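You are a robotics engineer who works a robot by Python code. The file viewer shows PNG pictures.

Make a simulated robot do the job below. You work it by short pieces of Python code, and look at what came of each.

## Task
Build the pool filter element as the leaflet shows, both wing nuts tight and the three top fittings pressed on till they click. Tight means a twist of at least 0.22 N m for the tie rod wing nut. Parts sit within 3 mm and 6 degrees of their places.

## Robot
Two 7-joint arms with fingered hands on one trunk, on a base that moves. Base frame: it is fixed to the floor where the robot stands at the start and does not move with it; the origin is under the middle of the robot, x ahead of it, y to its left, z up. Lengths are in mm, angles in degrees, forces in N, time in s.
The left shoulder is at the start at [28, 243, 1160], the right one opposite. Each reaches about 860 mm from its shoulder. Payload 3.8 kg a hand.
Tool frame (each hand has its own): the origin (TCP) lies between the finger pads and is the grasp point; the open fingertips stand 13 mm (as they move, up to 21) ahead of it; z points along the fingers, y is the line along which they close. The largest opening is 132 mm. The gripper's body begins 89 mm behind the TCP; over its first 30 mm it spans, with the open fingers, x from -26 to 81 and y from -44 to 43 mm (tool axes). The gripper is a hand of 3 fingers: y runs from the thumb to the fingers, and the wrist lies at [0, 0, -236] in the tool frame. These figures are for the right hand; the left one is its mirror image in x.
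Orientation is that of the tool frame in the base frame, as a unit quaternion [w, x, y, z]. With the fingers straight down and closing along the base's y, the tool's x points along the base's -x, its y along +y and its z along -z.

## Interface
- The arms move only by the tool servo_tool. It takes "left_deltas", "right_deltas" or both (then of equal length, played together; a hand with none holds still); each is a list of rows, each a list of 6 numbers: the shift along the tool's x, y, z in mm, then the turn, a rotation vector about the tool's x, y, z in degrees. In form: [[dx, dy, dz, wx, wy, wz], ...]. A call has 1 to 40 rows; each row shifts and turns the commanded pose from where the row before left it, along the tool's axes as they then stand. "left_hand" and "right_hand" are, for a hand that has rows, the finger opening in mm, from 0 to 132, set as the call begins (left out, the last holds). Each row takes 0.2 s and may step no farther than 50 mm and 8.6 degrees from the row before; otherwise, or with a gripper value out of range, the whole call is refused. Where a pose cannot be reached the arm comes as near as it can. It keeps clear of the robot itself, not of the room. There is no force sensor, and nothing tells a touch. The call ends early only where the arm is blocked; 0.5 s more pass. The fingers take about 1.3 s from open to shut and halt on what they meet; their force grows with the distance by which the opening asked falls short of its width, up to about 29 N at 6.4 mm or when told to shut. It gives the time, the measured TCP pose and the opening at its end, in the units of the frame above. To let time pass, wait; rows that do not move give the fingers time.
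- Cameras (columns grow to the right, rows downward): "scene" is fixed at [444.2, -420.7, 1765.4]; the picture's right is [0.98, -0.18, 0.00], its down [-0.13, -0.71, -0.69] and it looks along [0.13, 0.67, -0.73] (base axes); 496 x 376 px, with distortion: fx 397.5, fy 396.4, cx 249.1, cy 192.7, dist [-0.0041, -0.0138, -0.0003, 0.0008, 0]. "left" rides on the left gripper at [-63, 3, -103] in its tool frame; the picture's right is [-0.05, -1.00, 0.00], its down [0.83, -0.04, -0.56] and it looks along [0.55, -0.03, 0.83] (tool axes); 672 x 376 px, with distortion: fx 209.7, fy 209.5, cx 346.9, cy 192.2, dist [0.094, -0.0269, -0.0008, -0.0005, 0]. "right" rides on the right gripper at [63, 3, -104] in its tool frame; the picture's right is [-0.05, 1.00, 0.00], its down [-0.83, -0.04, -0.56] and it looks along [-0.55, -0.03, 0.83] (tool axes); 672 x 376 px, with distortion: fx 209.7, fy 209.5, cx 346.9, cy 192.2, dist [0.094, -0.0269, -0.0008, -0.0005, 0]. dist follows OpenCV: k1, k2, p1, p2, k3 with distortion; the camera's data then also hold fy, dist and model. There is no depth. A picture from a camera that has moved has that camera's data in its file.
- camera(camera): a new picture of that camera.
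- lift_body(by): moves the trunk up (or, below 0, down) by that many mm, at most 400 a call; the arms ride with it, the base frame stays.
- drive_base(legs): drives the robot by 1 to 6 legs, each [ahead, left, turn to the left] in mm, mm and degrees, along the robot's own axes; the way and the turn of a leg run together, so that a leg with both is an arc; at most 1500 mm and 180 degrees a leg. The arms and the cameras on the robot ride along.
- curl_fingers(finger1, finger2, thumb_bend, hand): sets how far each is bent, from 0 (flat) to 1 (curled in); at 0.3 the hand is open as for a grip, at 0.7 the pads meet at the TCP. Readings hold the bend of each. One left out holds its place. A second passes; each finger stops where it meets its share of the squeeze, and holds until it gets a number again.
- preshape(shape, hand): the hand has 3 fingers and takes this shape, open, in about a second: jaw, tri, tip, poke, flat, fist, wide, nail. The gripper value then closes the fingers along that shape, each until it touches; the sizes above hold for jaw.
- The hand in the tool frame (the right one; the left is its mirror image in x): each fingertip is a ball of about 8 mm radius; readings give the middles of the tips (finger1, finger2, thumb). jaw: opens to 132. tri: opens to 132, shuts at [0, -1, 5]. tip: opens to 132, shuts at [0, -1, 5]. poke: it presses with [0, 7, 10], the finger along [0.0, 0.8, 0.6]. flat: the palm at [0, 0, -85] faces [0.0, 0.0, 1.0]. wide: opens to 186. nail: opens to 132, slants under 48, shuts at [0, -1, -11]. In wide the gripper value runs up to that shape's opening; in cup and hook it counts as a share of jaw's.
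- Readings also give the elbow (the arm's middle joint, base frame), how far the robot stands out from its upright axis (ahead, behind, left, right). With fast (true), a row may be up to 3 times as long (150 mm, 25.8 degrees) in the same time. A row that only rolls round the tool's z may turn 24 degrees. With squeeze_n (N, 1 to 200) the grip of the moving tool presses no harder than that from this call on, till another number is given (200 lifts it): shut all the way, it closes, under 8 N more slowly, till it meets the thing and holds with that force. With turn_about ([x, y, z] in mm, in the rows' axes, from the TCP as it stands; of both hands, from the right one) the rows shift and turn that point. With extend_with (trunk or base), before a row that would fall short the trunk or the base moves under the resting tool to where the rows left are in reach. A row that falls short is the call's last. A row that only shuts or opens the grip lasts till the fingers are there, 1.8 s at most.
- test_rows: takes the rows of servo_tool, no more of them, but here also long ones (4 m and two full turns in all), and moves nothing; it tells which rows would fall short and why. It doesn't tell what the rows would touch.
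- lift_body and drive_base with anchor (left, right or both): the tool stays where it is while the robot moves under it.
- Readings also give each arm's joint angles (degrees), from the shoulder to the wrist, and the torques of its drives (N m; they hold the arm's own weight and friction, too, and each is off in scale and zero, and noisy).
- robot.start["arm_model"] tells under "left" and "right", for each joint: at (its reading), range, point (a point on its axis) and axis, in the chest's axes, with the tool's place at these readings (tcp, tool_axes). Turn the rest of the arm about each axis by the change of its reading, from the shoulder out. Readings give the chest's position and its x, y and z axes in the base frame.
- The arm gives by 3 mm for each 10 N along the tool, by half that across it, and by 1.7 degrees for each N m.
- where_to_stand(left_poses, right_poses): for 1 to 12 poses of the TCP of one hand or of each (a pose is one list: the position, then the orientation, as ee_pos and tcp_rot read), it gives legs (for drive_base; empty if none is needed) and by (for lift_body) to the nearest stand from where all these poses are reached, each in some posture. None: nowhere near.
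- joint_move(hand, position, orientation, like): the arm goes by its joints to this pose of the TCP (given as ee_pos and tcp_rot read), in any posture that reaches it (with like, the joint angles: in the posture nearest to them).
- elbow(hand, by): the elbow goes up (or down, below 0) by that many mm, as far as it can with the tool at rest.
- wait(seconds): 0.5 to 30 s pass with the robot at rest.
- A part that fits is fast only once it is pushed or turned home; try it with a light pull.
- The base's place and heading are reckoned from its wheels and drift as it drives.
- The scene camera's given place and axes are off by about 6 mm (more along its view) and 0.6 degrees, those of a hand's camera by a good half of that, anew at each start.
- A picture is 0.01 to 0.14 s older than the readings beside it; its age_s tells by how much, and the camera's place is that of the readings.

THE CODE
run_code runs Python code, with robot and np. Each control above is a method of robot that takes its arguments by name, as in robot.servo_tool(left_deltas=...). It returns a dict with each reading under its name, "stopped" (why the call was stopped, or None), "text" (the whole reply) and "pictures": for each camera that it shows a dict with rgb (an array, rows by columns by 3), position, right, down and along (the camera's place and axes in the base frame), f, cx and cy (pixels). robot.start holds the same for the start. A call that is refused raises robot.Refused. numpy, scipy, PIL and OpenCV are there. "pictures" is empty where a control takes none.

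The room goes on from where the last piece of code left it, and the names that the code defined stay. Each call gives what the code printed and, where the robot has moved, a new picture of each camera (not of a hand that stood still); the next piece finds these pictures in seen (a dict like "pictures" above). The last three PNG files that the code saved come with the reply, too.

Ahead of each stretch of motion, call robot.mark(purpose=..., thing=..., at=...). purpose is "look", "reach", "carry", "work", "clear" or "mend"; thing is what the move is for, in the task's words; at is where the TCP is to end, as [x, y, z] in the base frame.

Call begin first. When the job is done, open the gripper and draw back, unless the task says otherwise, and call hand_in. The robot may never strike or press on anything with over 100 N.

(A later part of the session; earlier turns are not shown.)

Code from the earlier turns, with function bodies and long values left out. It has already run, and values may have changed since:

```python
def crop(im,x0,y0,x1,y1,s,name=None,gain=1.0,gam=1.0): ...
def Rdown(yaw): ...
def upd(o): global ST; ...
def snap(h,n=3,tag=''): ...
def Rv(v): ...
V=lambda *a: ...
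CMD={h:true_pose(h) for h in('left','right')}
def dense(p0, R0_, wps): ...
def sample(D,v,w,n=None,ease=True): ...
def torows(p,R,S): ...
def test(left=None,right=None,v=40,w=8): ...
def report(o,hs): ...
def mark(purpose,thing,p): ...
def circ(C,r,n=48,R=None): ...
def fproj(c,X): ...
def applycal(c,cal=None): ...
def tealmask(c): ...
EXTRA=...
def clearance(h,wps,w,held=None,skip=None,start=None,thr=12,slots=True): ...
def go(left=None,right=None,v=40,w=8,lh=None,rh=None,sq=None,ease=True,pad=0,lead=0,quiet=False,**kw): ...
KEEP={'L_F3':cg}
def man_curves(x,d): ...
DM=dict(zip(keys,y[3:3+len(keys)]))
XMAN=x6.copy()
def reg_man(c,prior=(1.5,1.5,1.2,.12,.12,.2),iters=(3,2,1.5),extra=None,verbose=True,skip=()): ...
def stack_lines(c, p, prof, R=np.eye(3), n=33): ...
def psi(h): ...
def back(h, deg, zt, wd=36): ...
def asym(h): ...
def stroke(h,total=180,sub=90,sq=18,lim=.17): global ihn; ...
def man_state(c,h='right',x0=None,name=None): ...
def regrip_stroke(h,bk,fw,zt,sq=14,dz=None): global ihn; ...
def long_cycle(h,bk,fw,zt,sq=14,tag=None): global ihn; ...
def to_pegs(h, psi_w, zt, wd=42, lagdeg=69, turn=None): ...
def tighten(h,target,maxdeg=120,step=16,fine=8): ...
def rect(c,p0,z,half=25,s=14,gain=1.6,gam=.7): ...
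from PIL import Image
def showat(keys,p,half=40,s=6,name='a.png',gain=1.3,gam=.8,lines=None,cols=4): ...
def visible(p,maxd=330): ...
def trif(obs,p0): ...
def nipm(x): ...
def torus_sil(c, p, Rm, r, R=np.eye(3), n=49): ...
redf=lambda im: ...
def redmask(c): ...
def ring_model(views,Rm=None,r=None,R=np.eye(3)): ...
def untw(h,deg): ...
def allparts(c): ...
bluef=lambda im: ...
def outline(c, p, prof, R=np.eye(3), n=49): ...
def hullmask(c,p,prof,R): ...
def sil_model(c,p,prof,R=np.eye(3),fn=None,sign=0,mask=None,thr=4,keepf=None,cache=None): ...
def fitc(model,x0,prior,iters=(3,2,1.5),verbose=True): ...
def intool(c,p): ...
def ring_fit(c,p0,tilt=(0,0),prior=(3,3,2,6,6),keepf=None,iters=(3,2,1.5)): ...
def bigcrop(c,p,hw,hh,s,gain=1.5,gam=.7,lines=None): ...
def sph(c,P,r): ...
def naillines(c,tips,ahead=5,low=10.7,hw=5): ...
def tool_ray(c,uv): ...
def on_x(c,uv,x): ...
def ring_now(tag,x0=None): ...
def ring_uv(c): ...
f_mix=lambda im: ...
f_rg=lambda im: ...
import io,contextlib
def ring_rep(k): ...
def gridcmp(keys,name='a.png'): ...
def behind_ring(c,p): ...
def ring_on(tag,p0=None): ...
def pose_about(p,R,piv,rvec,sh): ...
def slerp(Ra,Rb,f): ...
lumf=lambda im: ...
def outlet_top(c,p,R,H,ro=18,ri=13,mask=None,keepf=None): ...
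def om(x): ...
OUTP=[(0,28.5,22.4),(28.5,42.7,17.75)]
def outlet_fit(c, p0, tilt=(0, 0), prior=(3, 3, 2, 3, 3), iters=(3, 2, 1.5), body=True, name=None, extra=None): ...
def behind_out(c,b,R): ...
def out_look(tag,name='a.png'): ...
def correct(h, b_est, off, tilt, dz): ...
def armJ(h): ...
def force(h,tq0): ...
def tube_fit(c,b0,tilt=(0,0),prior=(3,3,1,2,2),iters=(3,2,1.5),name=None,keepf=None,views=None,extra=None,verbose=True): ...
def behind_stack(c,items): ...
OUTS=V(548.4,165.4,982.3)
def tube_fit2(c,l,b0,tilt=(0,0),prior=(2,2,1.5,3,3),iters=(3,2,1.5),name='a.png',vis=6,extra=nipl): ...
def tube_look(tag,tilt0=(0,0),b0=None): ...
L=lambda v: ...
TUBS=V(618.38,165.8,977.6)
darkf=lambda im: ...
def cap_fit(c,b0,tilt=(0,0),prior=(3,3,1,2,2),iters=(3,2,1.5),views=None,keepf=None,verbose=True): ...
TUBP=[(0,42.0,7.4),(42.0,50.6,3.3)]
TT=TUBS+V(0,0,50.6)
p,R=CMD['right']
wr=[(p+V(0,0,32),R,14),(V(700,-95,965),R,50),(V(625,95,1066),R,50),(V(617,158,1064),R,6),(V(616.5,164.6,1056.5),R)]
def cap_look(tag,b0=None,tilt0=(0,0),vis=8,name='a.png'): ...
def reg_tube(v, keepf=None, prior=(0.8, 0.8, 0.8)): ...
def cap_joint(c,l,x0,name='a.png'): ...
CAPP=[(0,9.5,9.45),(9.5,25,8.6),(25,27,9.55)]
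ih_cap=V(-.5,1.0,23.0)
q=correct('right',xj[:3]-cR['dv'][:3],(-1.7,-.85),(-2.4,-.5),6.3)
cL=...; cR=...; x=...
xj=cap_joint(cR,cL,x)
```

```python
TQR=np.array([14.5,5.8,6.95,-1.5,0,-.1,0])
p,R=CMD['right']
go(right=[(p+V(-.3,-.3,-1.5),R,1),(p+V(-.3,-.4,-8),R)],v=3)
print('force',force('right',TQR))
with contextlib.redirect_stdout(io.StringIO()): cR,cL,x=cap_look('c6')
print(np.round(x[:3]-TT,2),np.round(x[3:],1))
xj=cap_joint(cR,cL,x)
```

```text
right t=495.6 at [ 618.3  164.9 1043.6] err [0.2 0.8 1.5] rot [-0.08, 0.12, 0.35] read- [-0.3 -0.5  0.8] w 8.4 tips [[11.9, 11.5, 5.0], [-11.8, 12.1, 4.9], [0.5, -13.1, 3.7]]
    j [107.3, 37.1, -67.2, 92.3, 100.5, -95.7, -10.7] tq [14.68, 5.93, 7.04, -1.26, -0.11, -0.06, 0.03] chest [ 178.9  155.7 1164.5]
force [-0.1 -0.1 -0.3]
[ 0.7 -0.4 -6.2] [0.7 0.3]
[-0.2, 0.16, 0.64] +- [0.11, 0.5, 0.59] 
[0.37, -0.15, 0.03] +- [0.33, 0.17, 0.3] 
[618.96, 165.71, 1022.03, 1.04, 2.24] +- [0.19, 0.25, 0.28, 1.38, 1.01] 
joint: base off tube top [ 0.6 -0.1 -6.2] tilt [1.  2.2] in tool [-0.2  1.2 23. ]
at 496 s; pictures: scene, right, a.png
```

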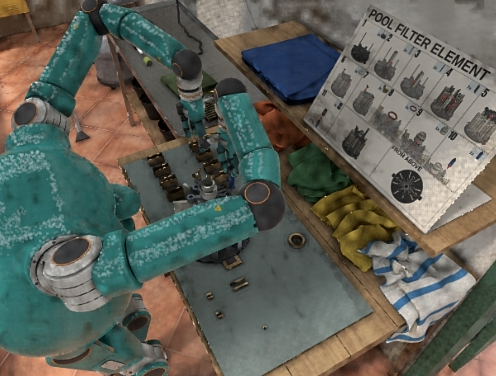

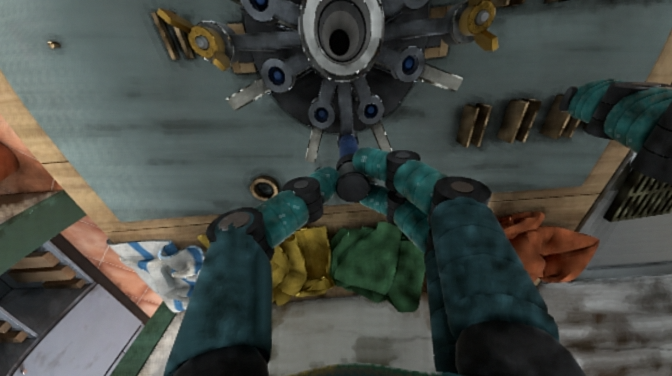

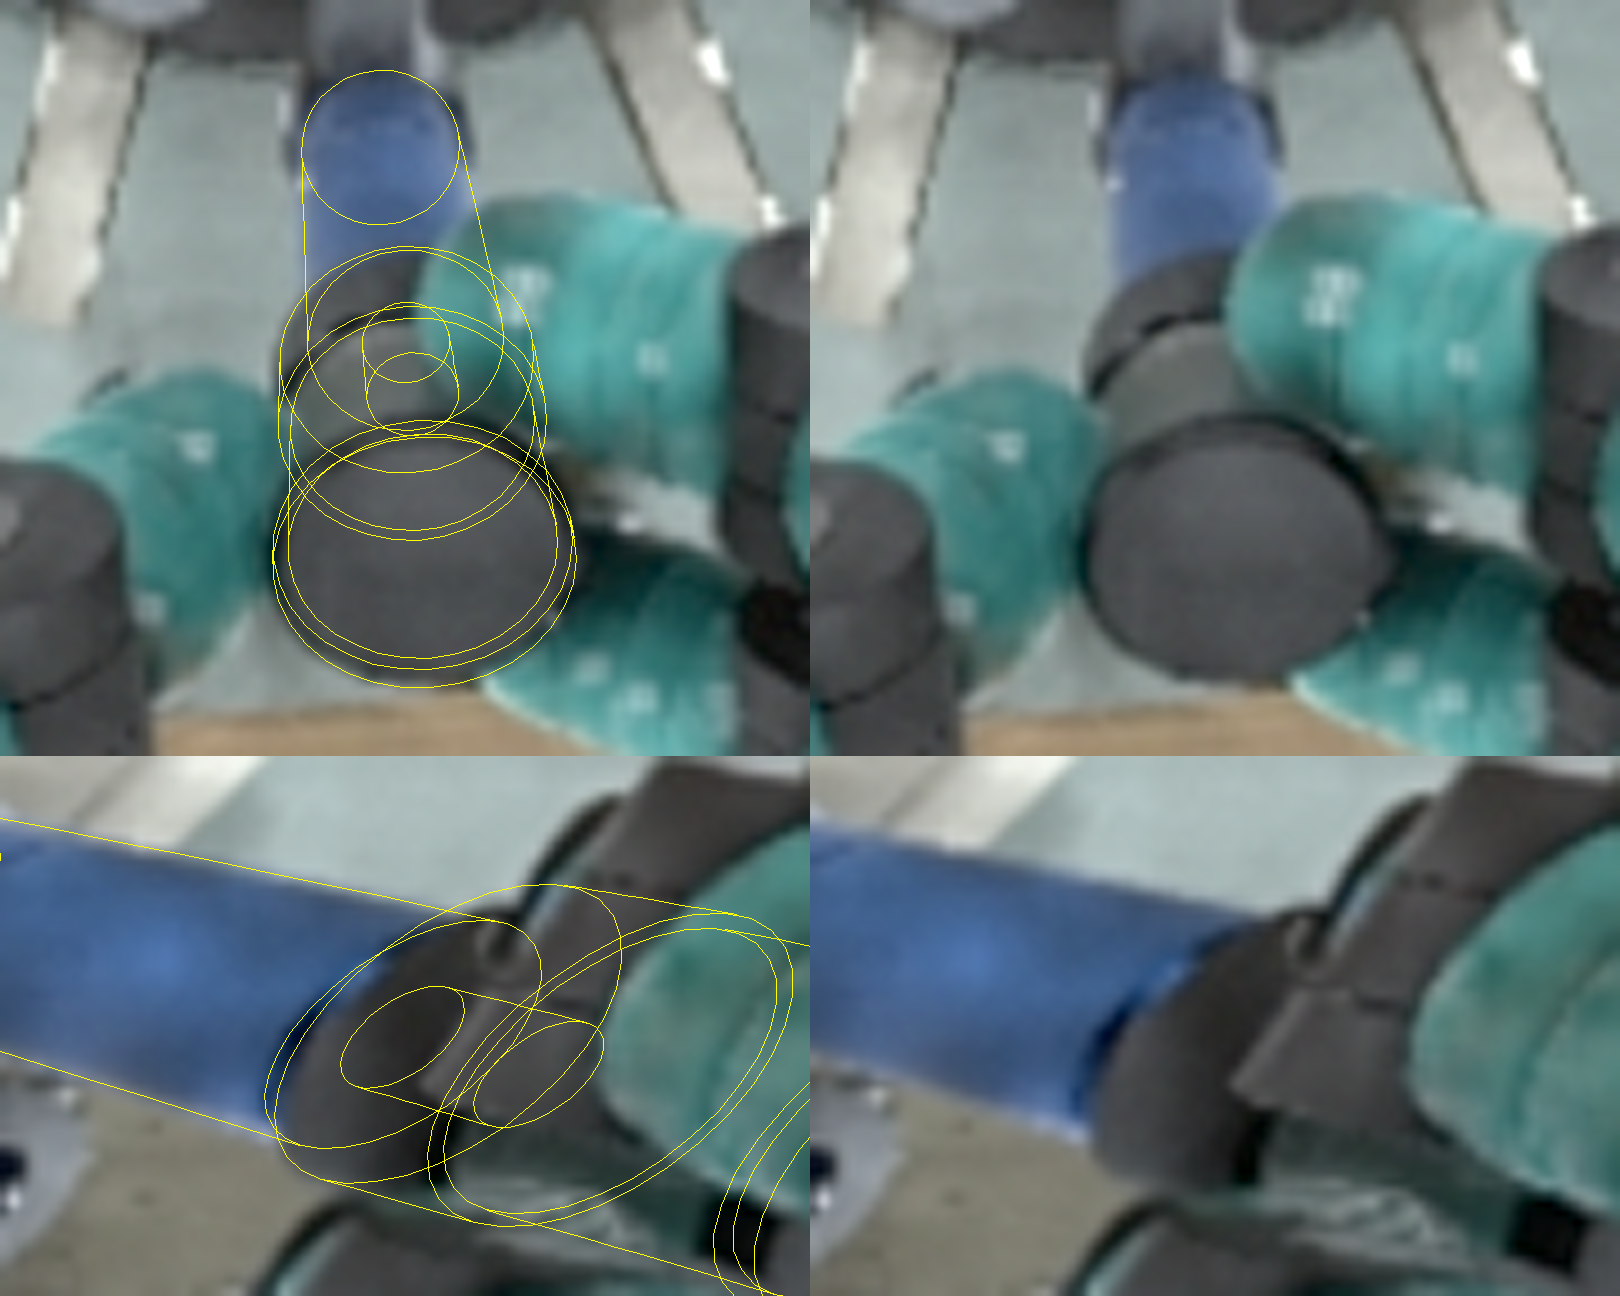

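```python
p,R=CMD['right']
mark('work','strainer cap',V(618,165,1041))
go(right=[(p+V(0,0,-8),R)],v=3,sq=8)
print('force',force('right',TQR))
with contextlib.redirect_stdout(io.StringIO()): cR,cL,x=cap_look('c7',b0=TT+V(0,0,-8))
print(np.round(x[:3]-TT,2),np.round(x[3:],1))
xj=cap_joint(cR,cL,x)
```

```text
right t=496.7 at [ 619.4  165.  1041. ] err [1.3 0.9 6.8] rot [0.08, -0.02, 0.31] read- [-1.1 -0.7  0. ] w 7.7 tips [[11.9, 11.5, 5.0], [-11.8, 12.1, 4.9], [-0.2, -13.2, 3.7]]
    j [106.8, 37.1, -67.3, 92.5, 100.1, -95.3, -10.8] tq [12.09, 4.96, 4.3, -1.33, -0.55, -0.04, 0.06] chest [ 177.6  155.3 1165.3]
force [-1.7 -0.4  7.3]
[-0.1 -0.2 -8. ] [ 0.5 -0.9]
[-0.27, 0.09, 0.76] +- [0.11, 0.5, 0.59] 
[0.22, 0.17, -0.0] +- [0.22, 0.14, 0.3] 
[618.47, 165.68, 1020.44, 0.64, -1.5] +- [0.18, 0.24, 0.22, 1.36, 0.82] 
joint: base off tube top [ 0.1 -0.1 -7.8] tilt [ 0.6 -1.5] in tool [-0.2  0.8 21. ]
at 497 s; pictures: scene, right, a.png
```

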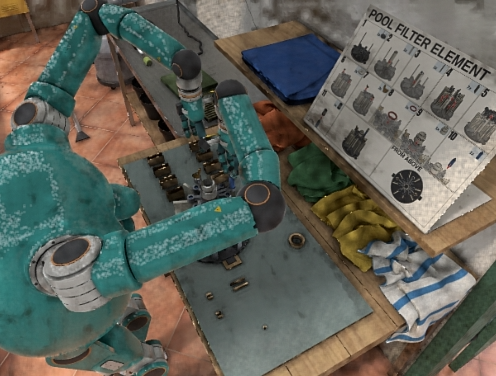

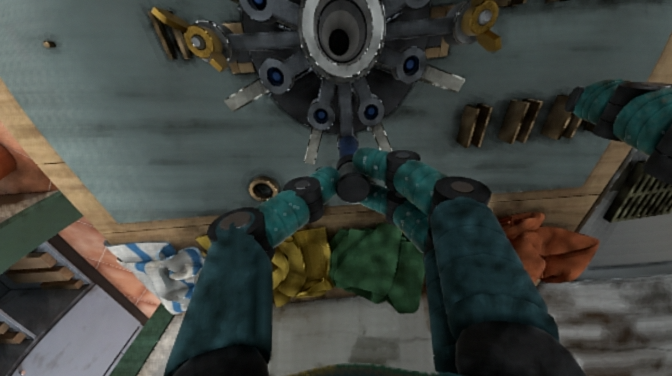

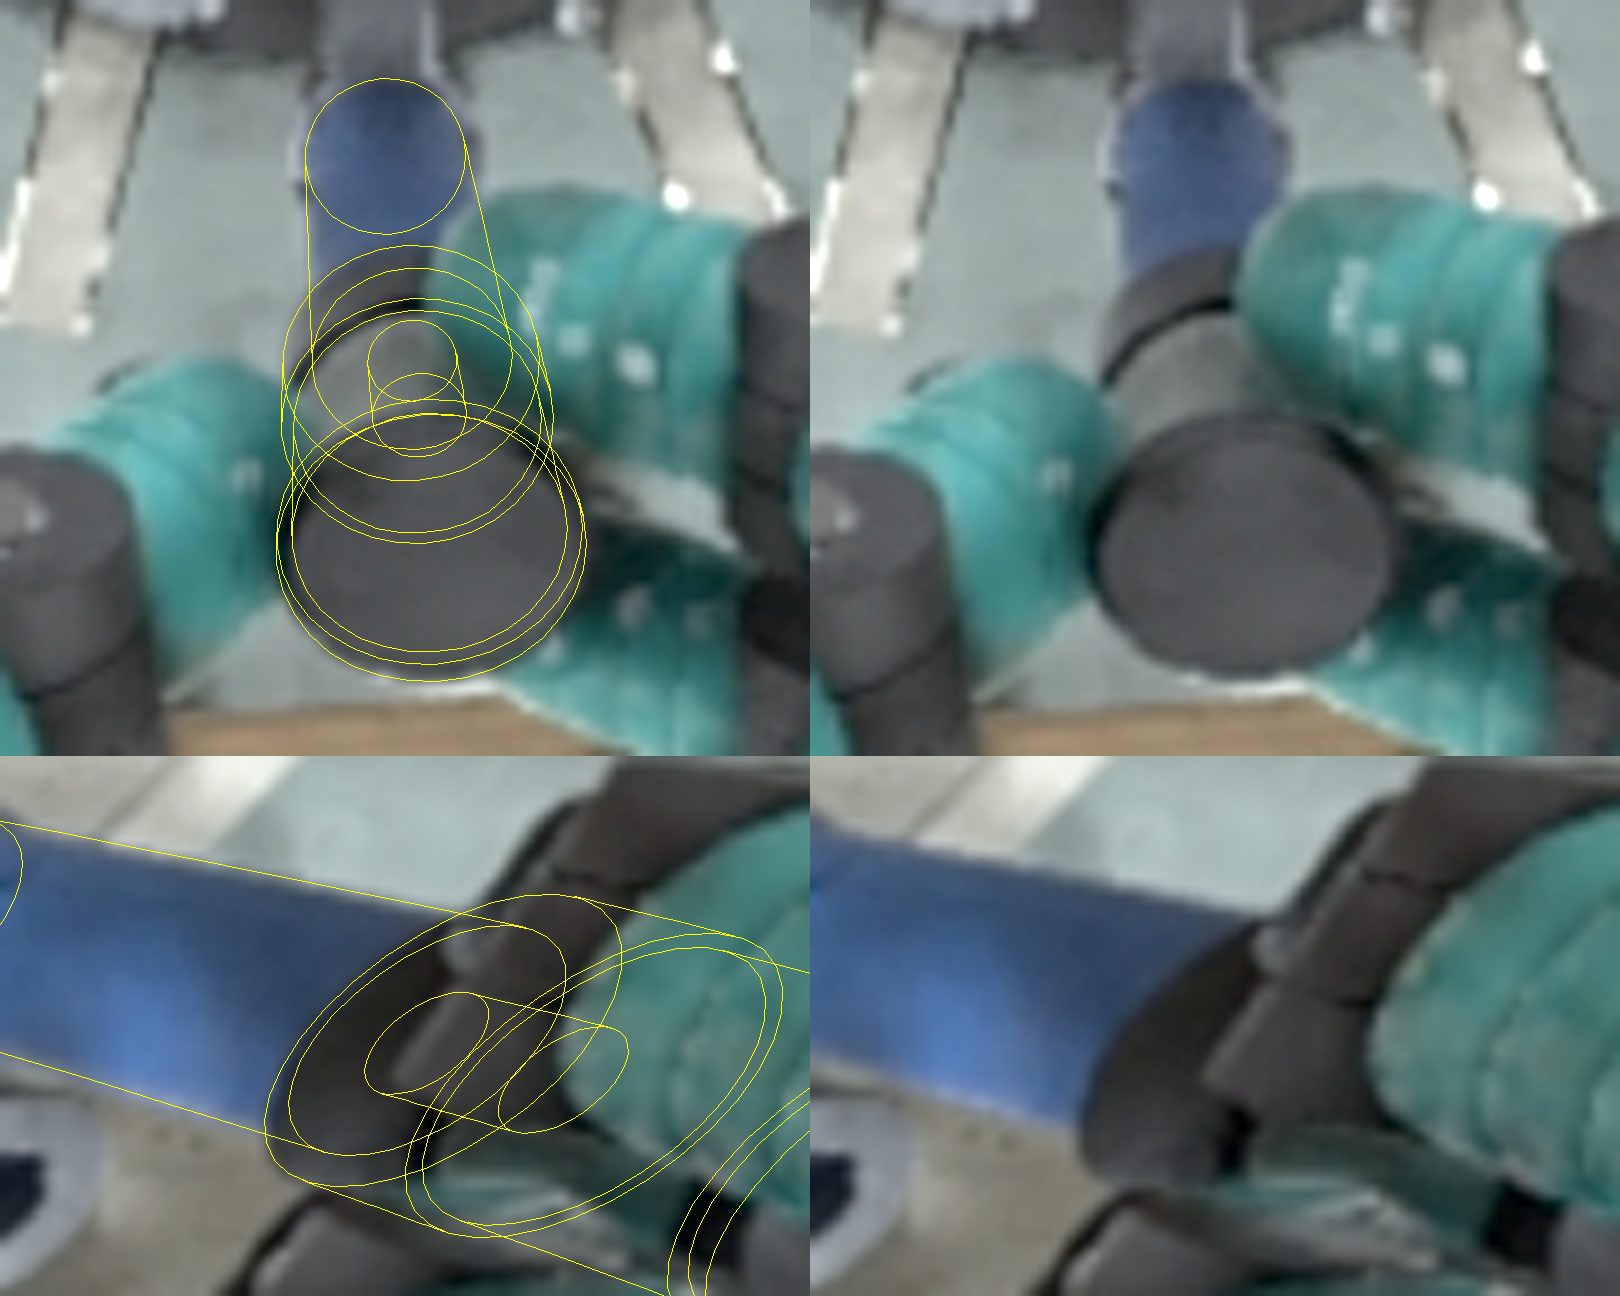

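```python
p,R=CMD['right']
go(right=[(p+V(0,0,-3.5),R)],v=3.5)
print('force',force('right',TQR))
with contextlib.redirect_stdout(io.StringIO()): cR,cL,x=cap_look('c8',b0=TT+V(0,0,-8))
xj=cap_joint(cR,cL,x,'b.png')
F=force('right',TQR)[2]
p,R=CMD['right']
go(right=[(p+V(0,0,.45*F+2.3),R)],v=4)
print('force',force('right',TQR))
with contextlib.redirect_stdout(io.StringIO()): cR,cL,x=cap_look('c9',b0=TT+V(0,0,-7.5))
xj=cap_joint(cR,cL,x)
```

```text
right t=497.1 at [ 617.8  165.3 1039.7] err [-0.3  1.2  9. ] rot [0.12, -0.14, 0.28] read- [ 0.1 -0.7  0.8] w 7.8 tips [[12.5, 10.2, 4.6], [-11.8, 12.1, 4.9], [-0.2, -13.2, 3.7]]
    j [106.7, 37.2, -67.3, 92.7, 99.9, -95.1, -10.6] tq [9.22, 3.22, 2.61, -0.71, -0.1, 0.09, 0.04] chest [ 177.4  155.2 1165.3]
force [-0.1 -1.6 13.8]
[-0.17, 0.06, 0.54] +- [0.11, 0.5, 0.59] 
[0.26, 0.08, 0.02] +- [0.23, 0.14, 0.3] 
[618.35, 165.69, 1020.26, -0.14, -0.89] +- [0.2, 0.26, 0.22, 1.19, 0.84] 
joint: base off tube top [-0.  -0.1 -7.9] tilt [-0.1 -0.9] in tool [-0.3  0.7 20.7]
right t=497.9 at [ 619.2  165.3 1041.1] err [1.1 1.2 2. ] rot [-0.18, 0.09, 0.37] read- [-0.5  0.7 -0.4] w 7.3 tips [[12.2, 11.5, 5.2], [-11.8, 12.1, 4.9], [-0.2, -13.2, 3.7]]
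    j [107.0, 37.1, -67.1, 92.5, 100.2, -95.6, -10.7] tq [15.47, 5.95, 7.53, -2.31, -0.37, -0.33, 0.0] chest [ 178.   155.7 1163.6]
force [-1.3  0.5 -2. ]
[-0.26, -0.01, 0.84] +- [0.11, 0.51, 0.6] 
[0.29, 0.2, 0.03] +- [0.24, 0.19, 0.3] 
[618.35, 165.66, 1020.62, 0.29, -1.13] +- [0.16, 0.23, 0.21, 1.28, 0.77] 
joint: base off tube top [-0.  -0.1 -7.6] tilt [ 0.3 -1.1] in tool [-0.3  0.9 21.9]
at 498 s; pictures: scene, b.png, a.png
```

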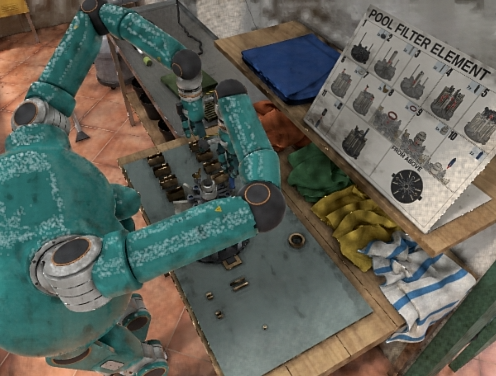

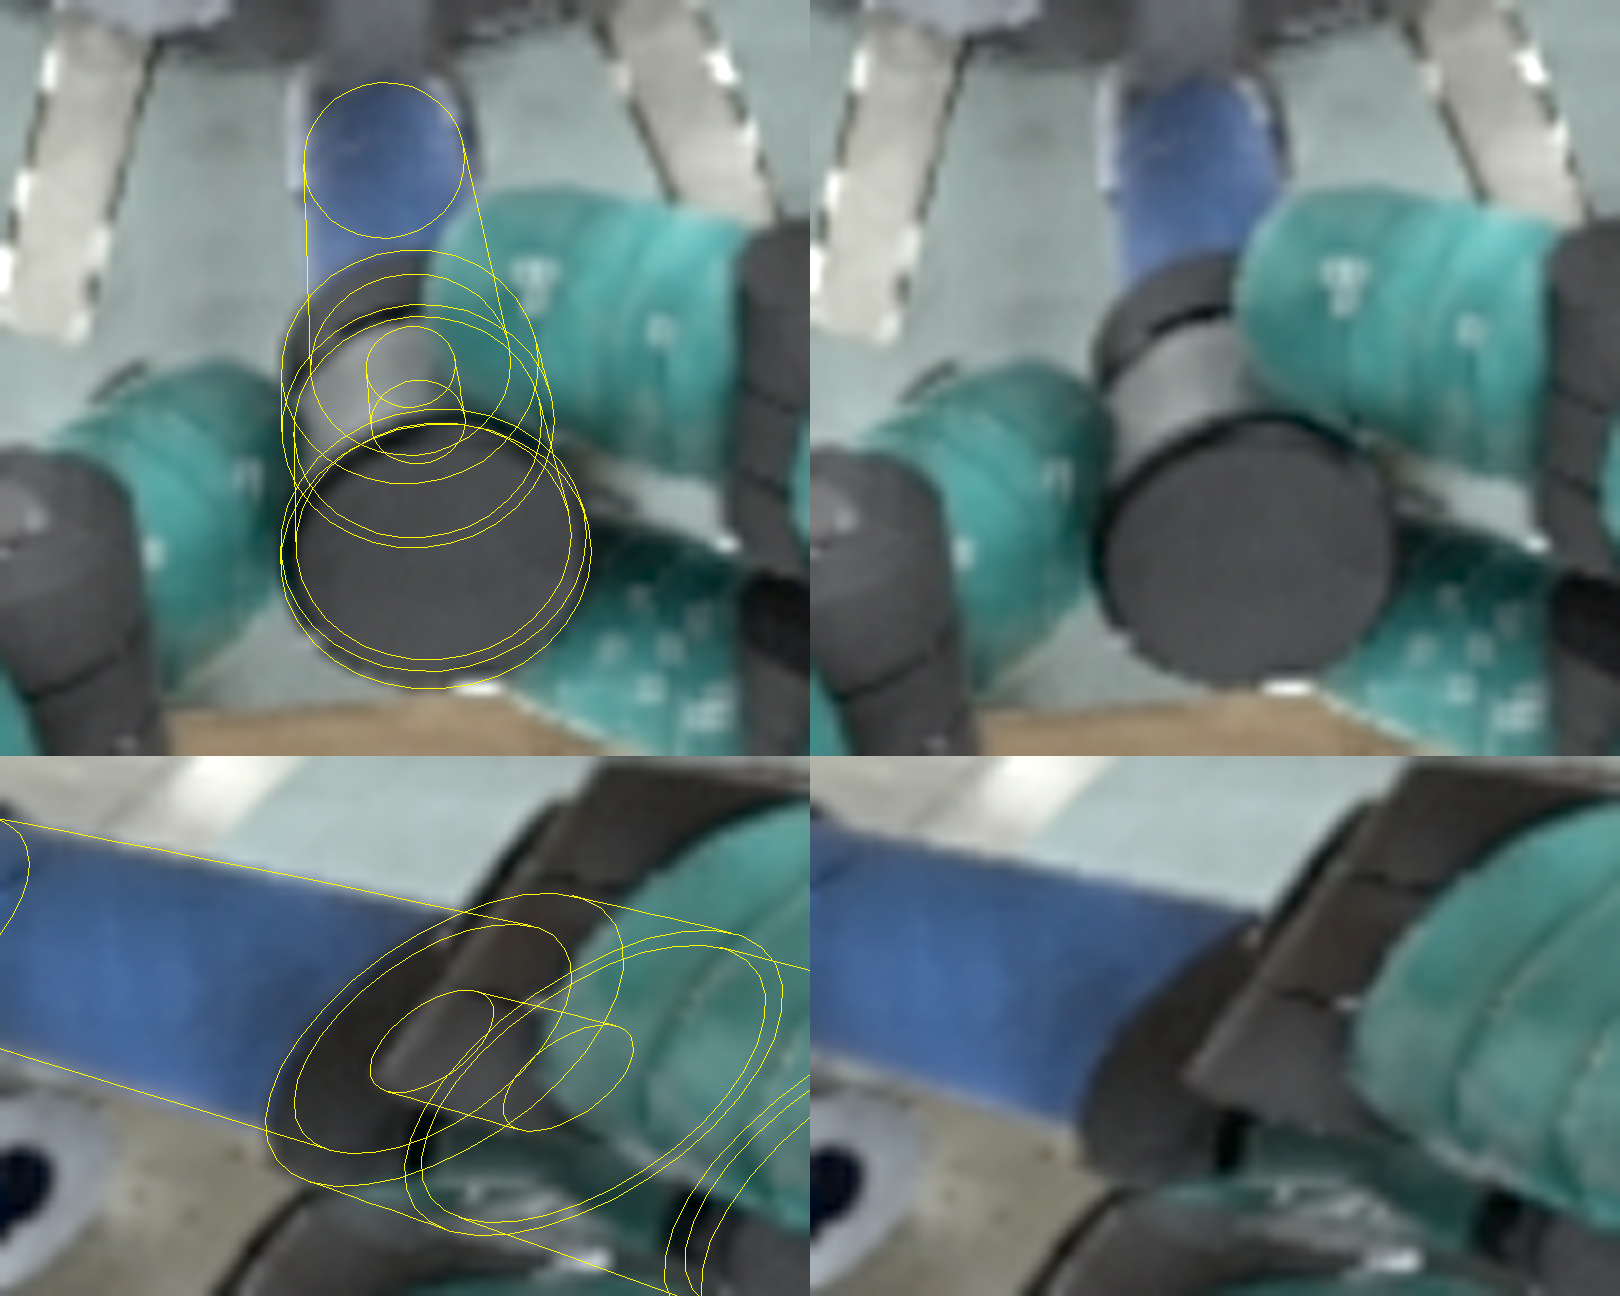

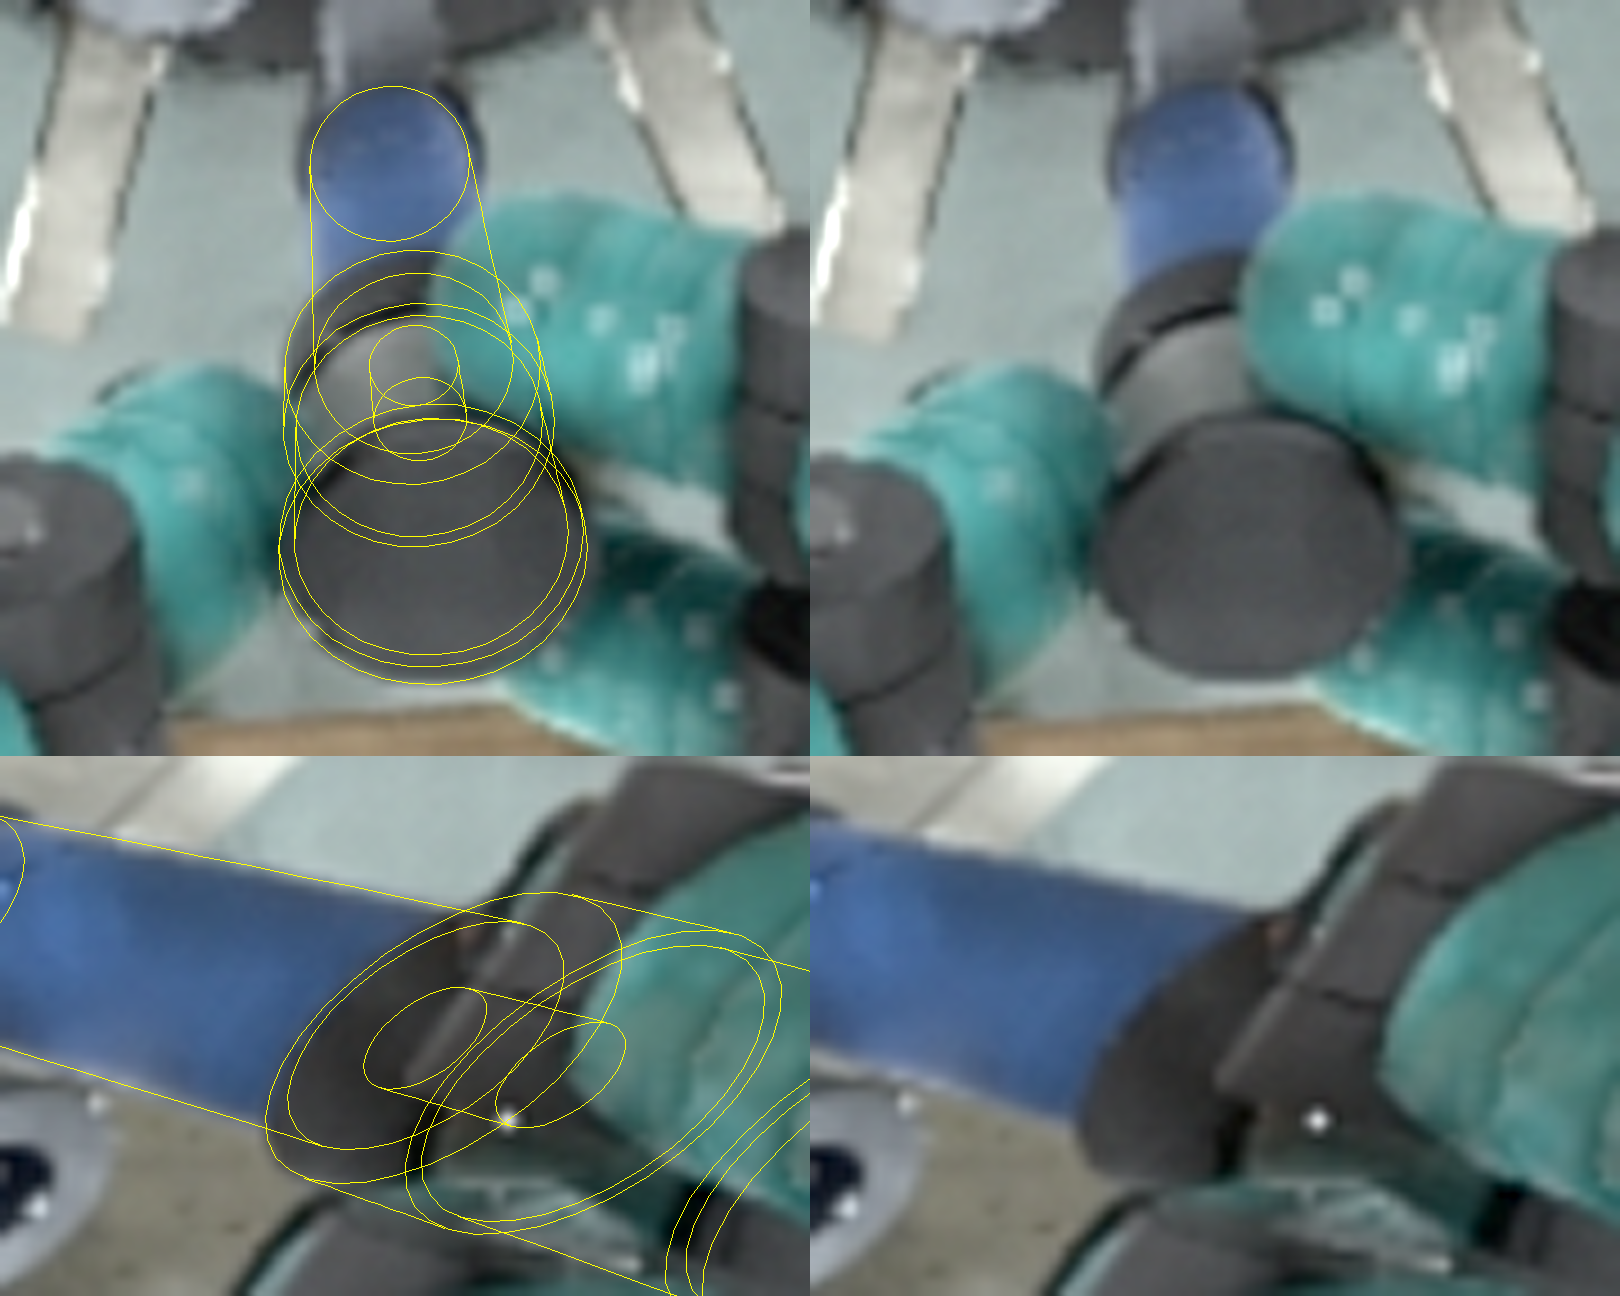

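```python
p,R=CMD['right']
go(right=[(p+V(0,0,1.5),R)],v=4)
print('force',force('right',TQR))
with contextlib.redirect_stdout(io.StringIO()): cR,cL,x=cap_look('c10',b0=TT+V(0,0,-7.5))
xj=cap_joint(cR,cL,x)
```

```text
right t=498.2 at [ 619.   165.3 1041.4] err [0.9 1.2 0.7] rot [-0.21, 0.04, 0.31] read- [-0.5  0.6 -0.4] w 7.0 tips [[12.2, 11.5, 5.2], [-11.8, 12.1, 4.9], [-0.2, -13.2, 3.7]]
    j [107.0, 37.1, -67.1, 92.5, 100.2, -95.7, -10.6] tq [16.1, 5.78, 8.16, -1.59, -0.21, -0.34, 0.08] chest [ 178.   155.6 1163.7]
force [-0.   0.3 -3.6]
[-0.27, -0.07, 0.76] +- [0.11, 0.5, 0.59] 
[0.19, 0.02, 0.0] +- [0.26, 0.13, 0.3] 
[618.28, 165.56, 1020.49, 0.04, -0.43] +- [0.16, 0.23, 0.22, 1.16, 0.83] 
joint: base off tube top [-0.1 -0.2 -7.7] tilt [ 0.  -0.4] in tool [-0.2  1.  22.3]
at 498 s; pictures: scene, a.png
```

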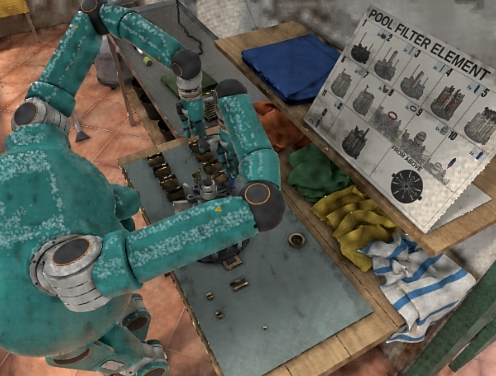

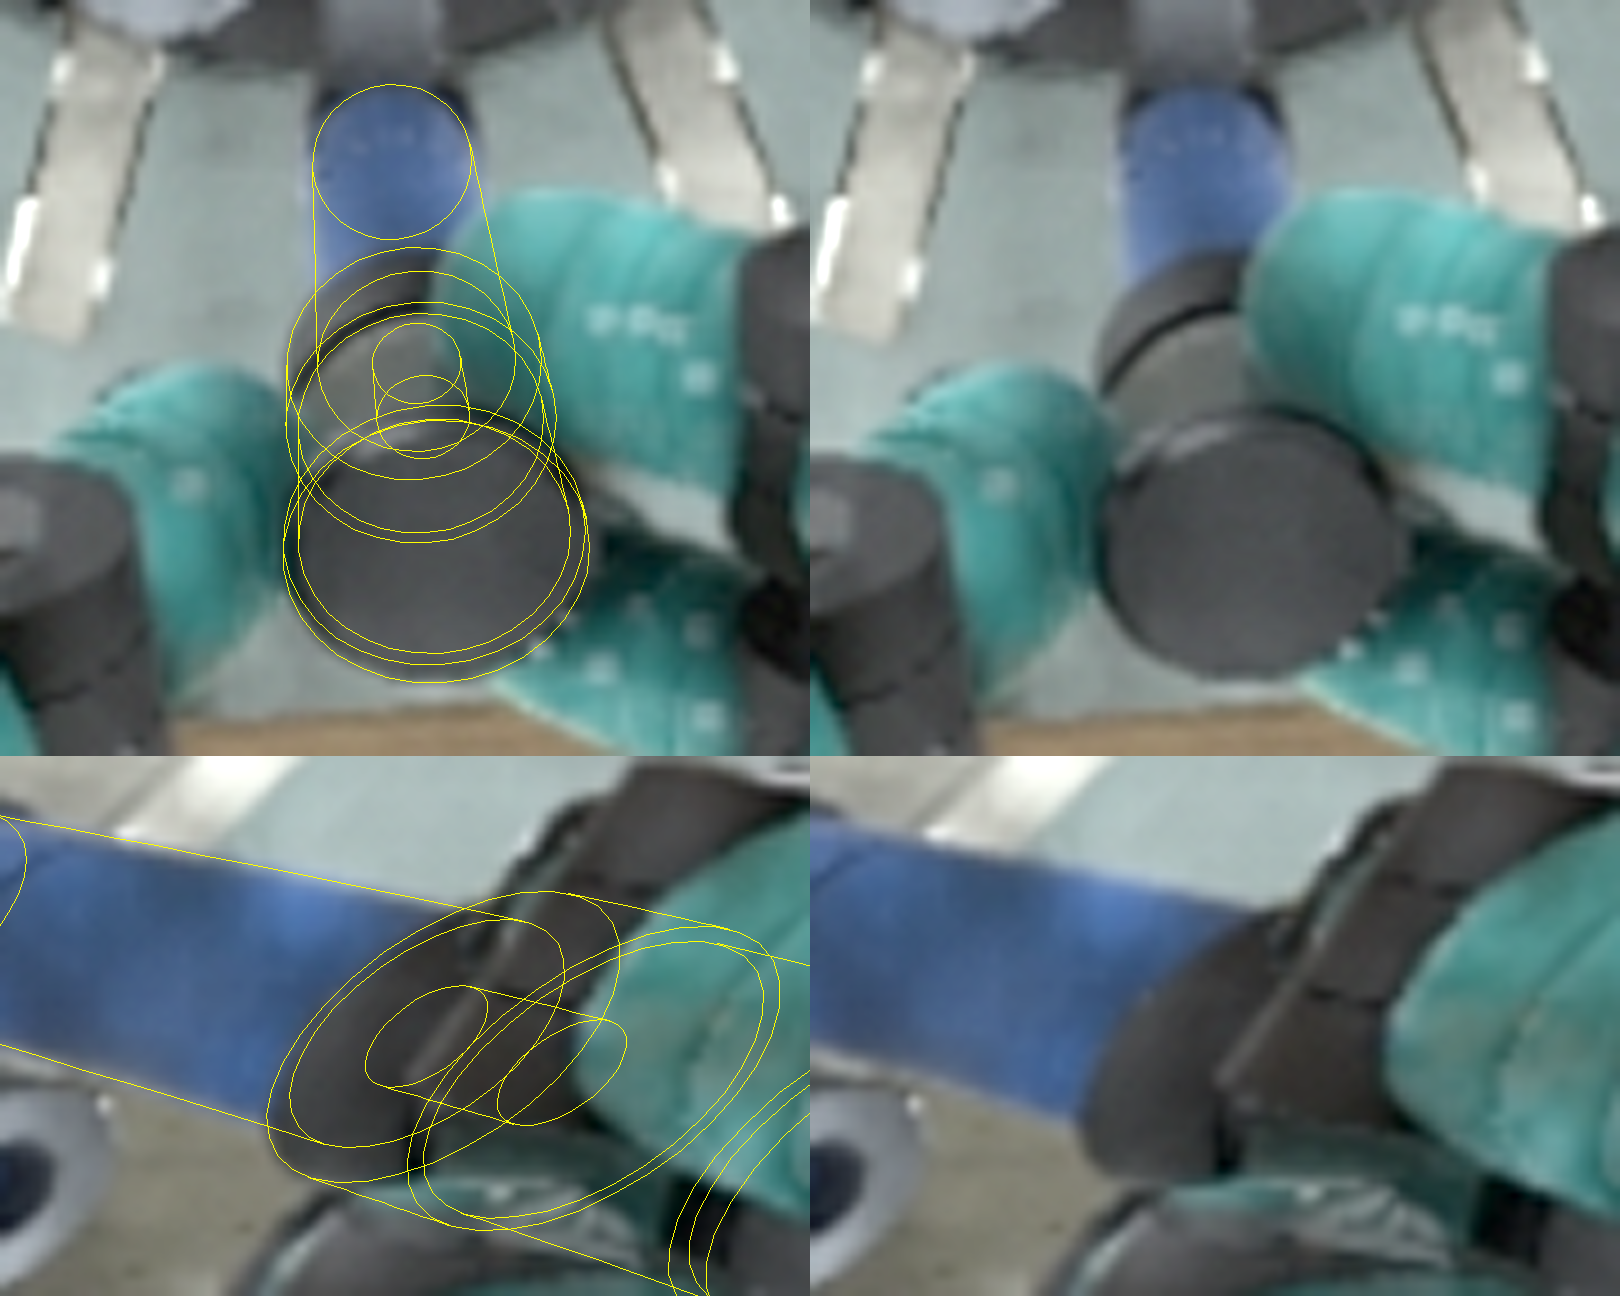

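```python
p,R=CMD['right']
park=(V(585,0,1075),Rdown(0))
mark('clear','strainer cap',park[0])
q=p+V(0,0,-1.5)
D=dense(q,R,[(V(q[0],q[1],1088),Rdown(0),16),park])
S=[(q,R),(q,R),(q,R)]+sample(D,28,8,None,True)
EXTRA['cap']=(V(618.4,165.8,0),9.7,1020,1047.5)
clearance('right',[(V(q[0],q[1],1088),Rdown(0),16),park],56,thr=25)
print(len(S),robot.test_rows(right_deltas=torows(p,R,S))['text'][:60])
o=upd(robot.servo_tool(right_deltas=torows(p,R,S),right_hand=60));CMD['right']=S[-1];report(o,['right'])
cR=applycal(snap('right',n=5));KEEP['R_end']=cR;cL=applycal(snap('left',n=5));KEEP['L_end']=cL;cS=snap('scene',n=6)
CAPS=V(618.38,165.75,1020.4)
items=[(OUTS,OUTP,np.eye(3)),(TUBS,TUBP,np.eye(3)),(CAPS,CAPP,np.eye(3))]
for v in (cR,cL): reg_man(v,extra=behind_stack(v,items),skip=('sp','si'))
L=lambda v:sum([stack_lines(v,b,pr) for b,pr,_ in items],[])+list(man_curves(XMAN,DM).values())
crop(cR['rgb'],400,0,672,230,6,'a.png',1.7,.7)
crop(cL['rgb'],400,30,672,250,6,'b.png',1.4,.75)
crop(cS['rgb'],160,150,270,275,9,'c.png',1.5,.75)
```

```text
clear: {'hand-cap': 17.8, 'hand-tube': 21.2}
12 every row is in reach
right fingertips at the last pose, as 
right t=501.0 at [ 585.     1.1 1077.3] err [0.  1.1 2.3] rot [0.17, -0.12, 0.29] read- [-0.1  0.3 -0.5] w 59.7 tips [[12.1, 37.9, 5.6], [-12.2, 38.3, 4.9], [0.8, -39.4, 4.5]]
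    j [102.2, 64.5, -61.3, 112.4, 107.1, -100.3, -16.9] tq [12.53, 4.25, 6.53, -2.38, 0.13, -0.23, 0.0] chest [ 177.3  155.8 1166.5]
reg_man right [-0.36, -0.29, 0.41, 0.03, -0.02, -0.16]
reg_man left [0.2, 0.26, 1.13, -0.05, 0.0, -0.08]
at 501 s; pictures: scene, right, a.png, b.png, c.png
```

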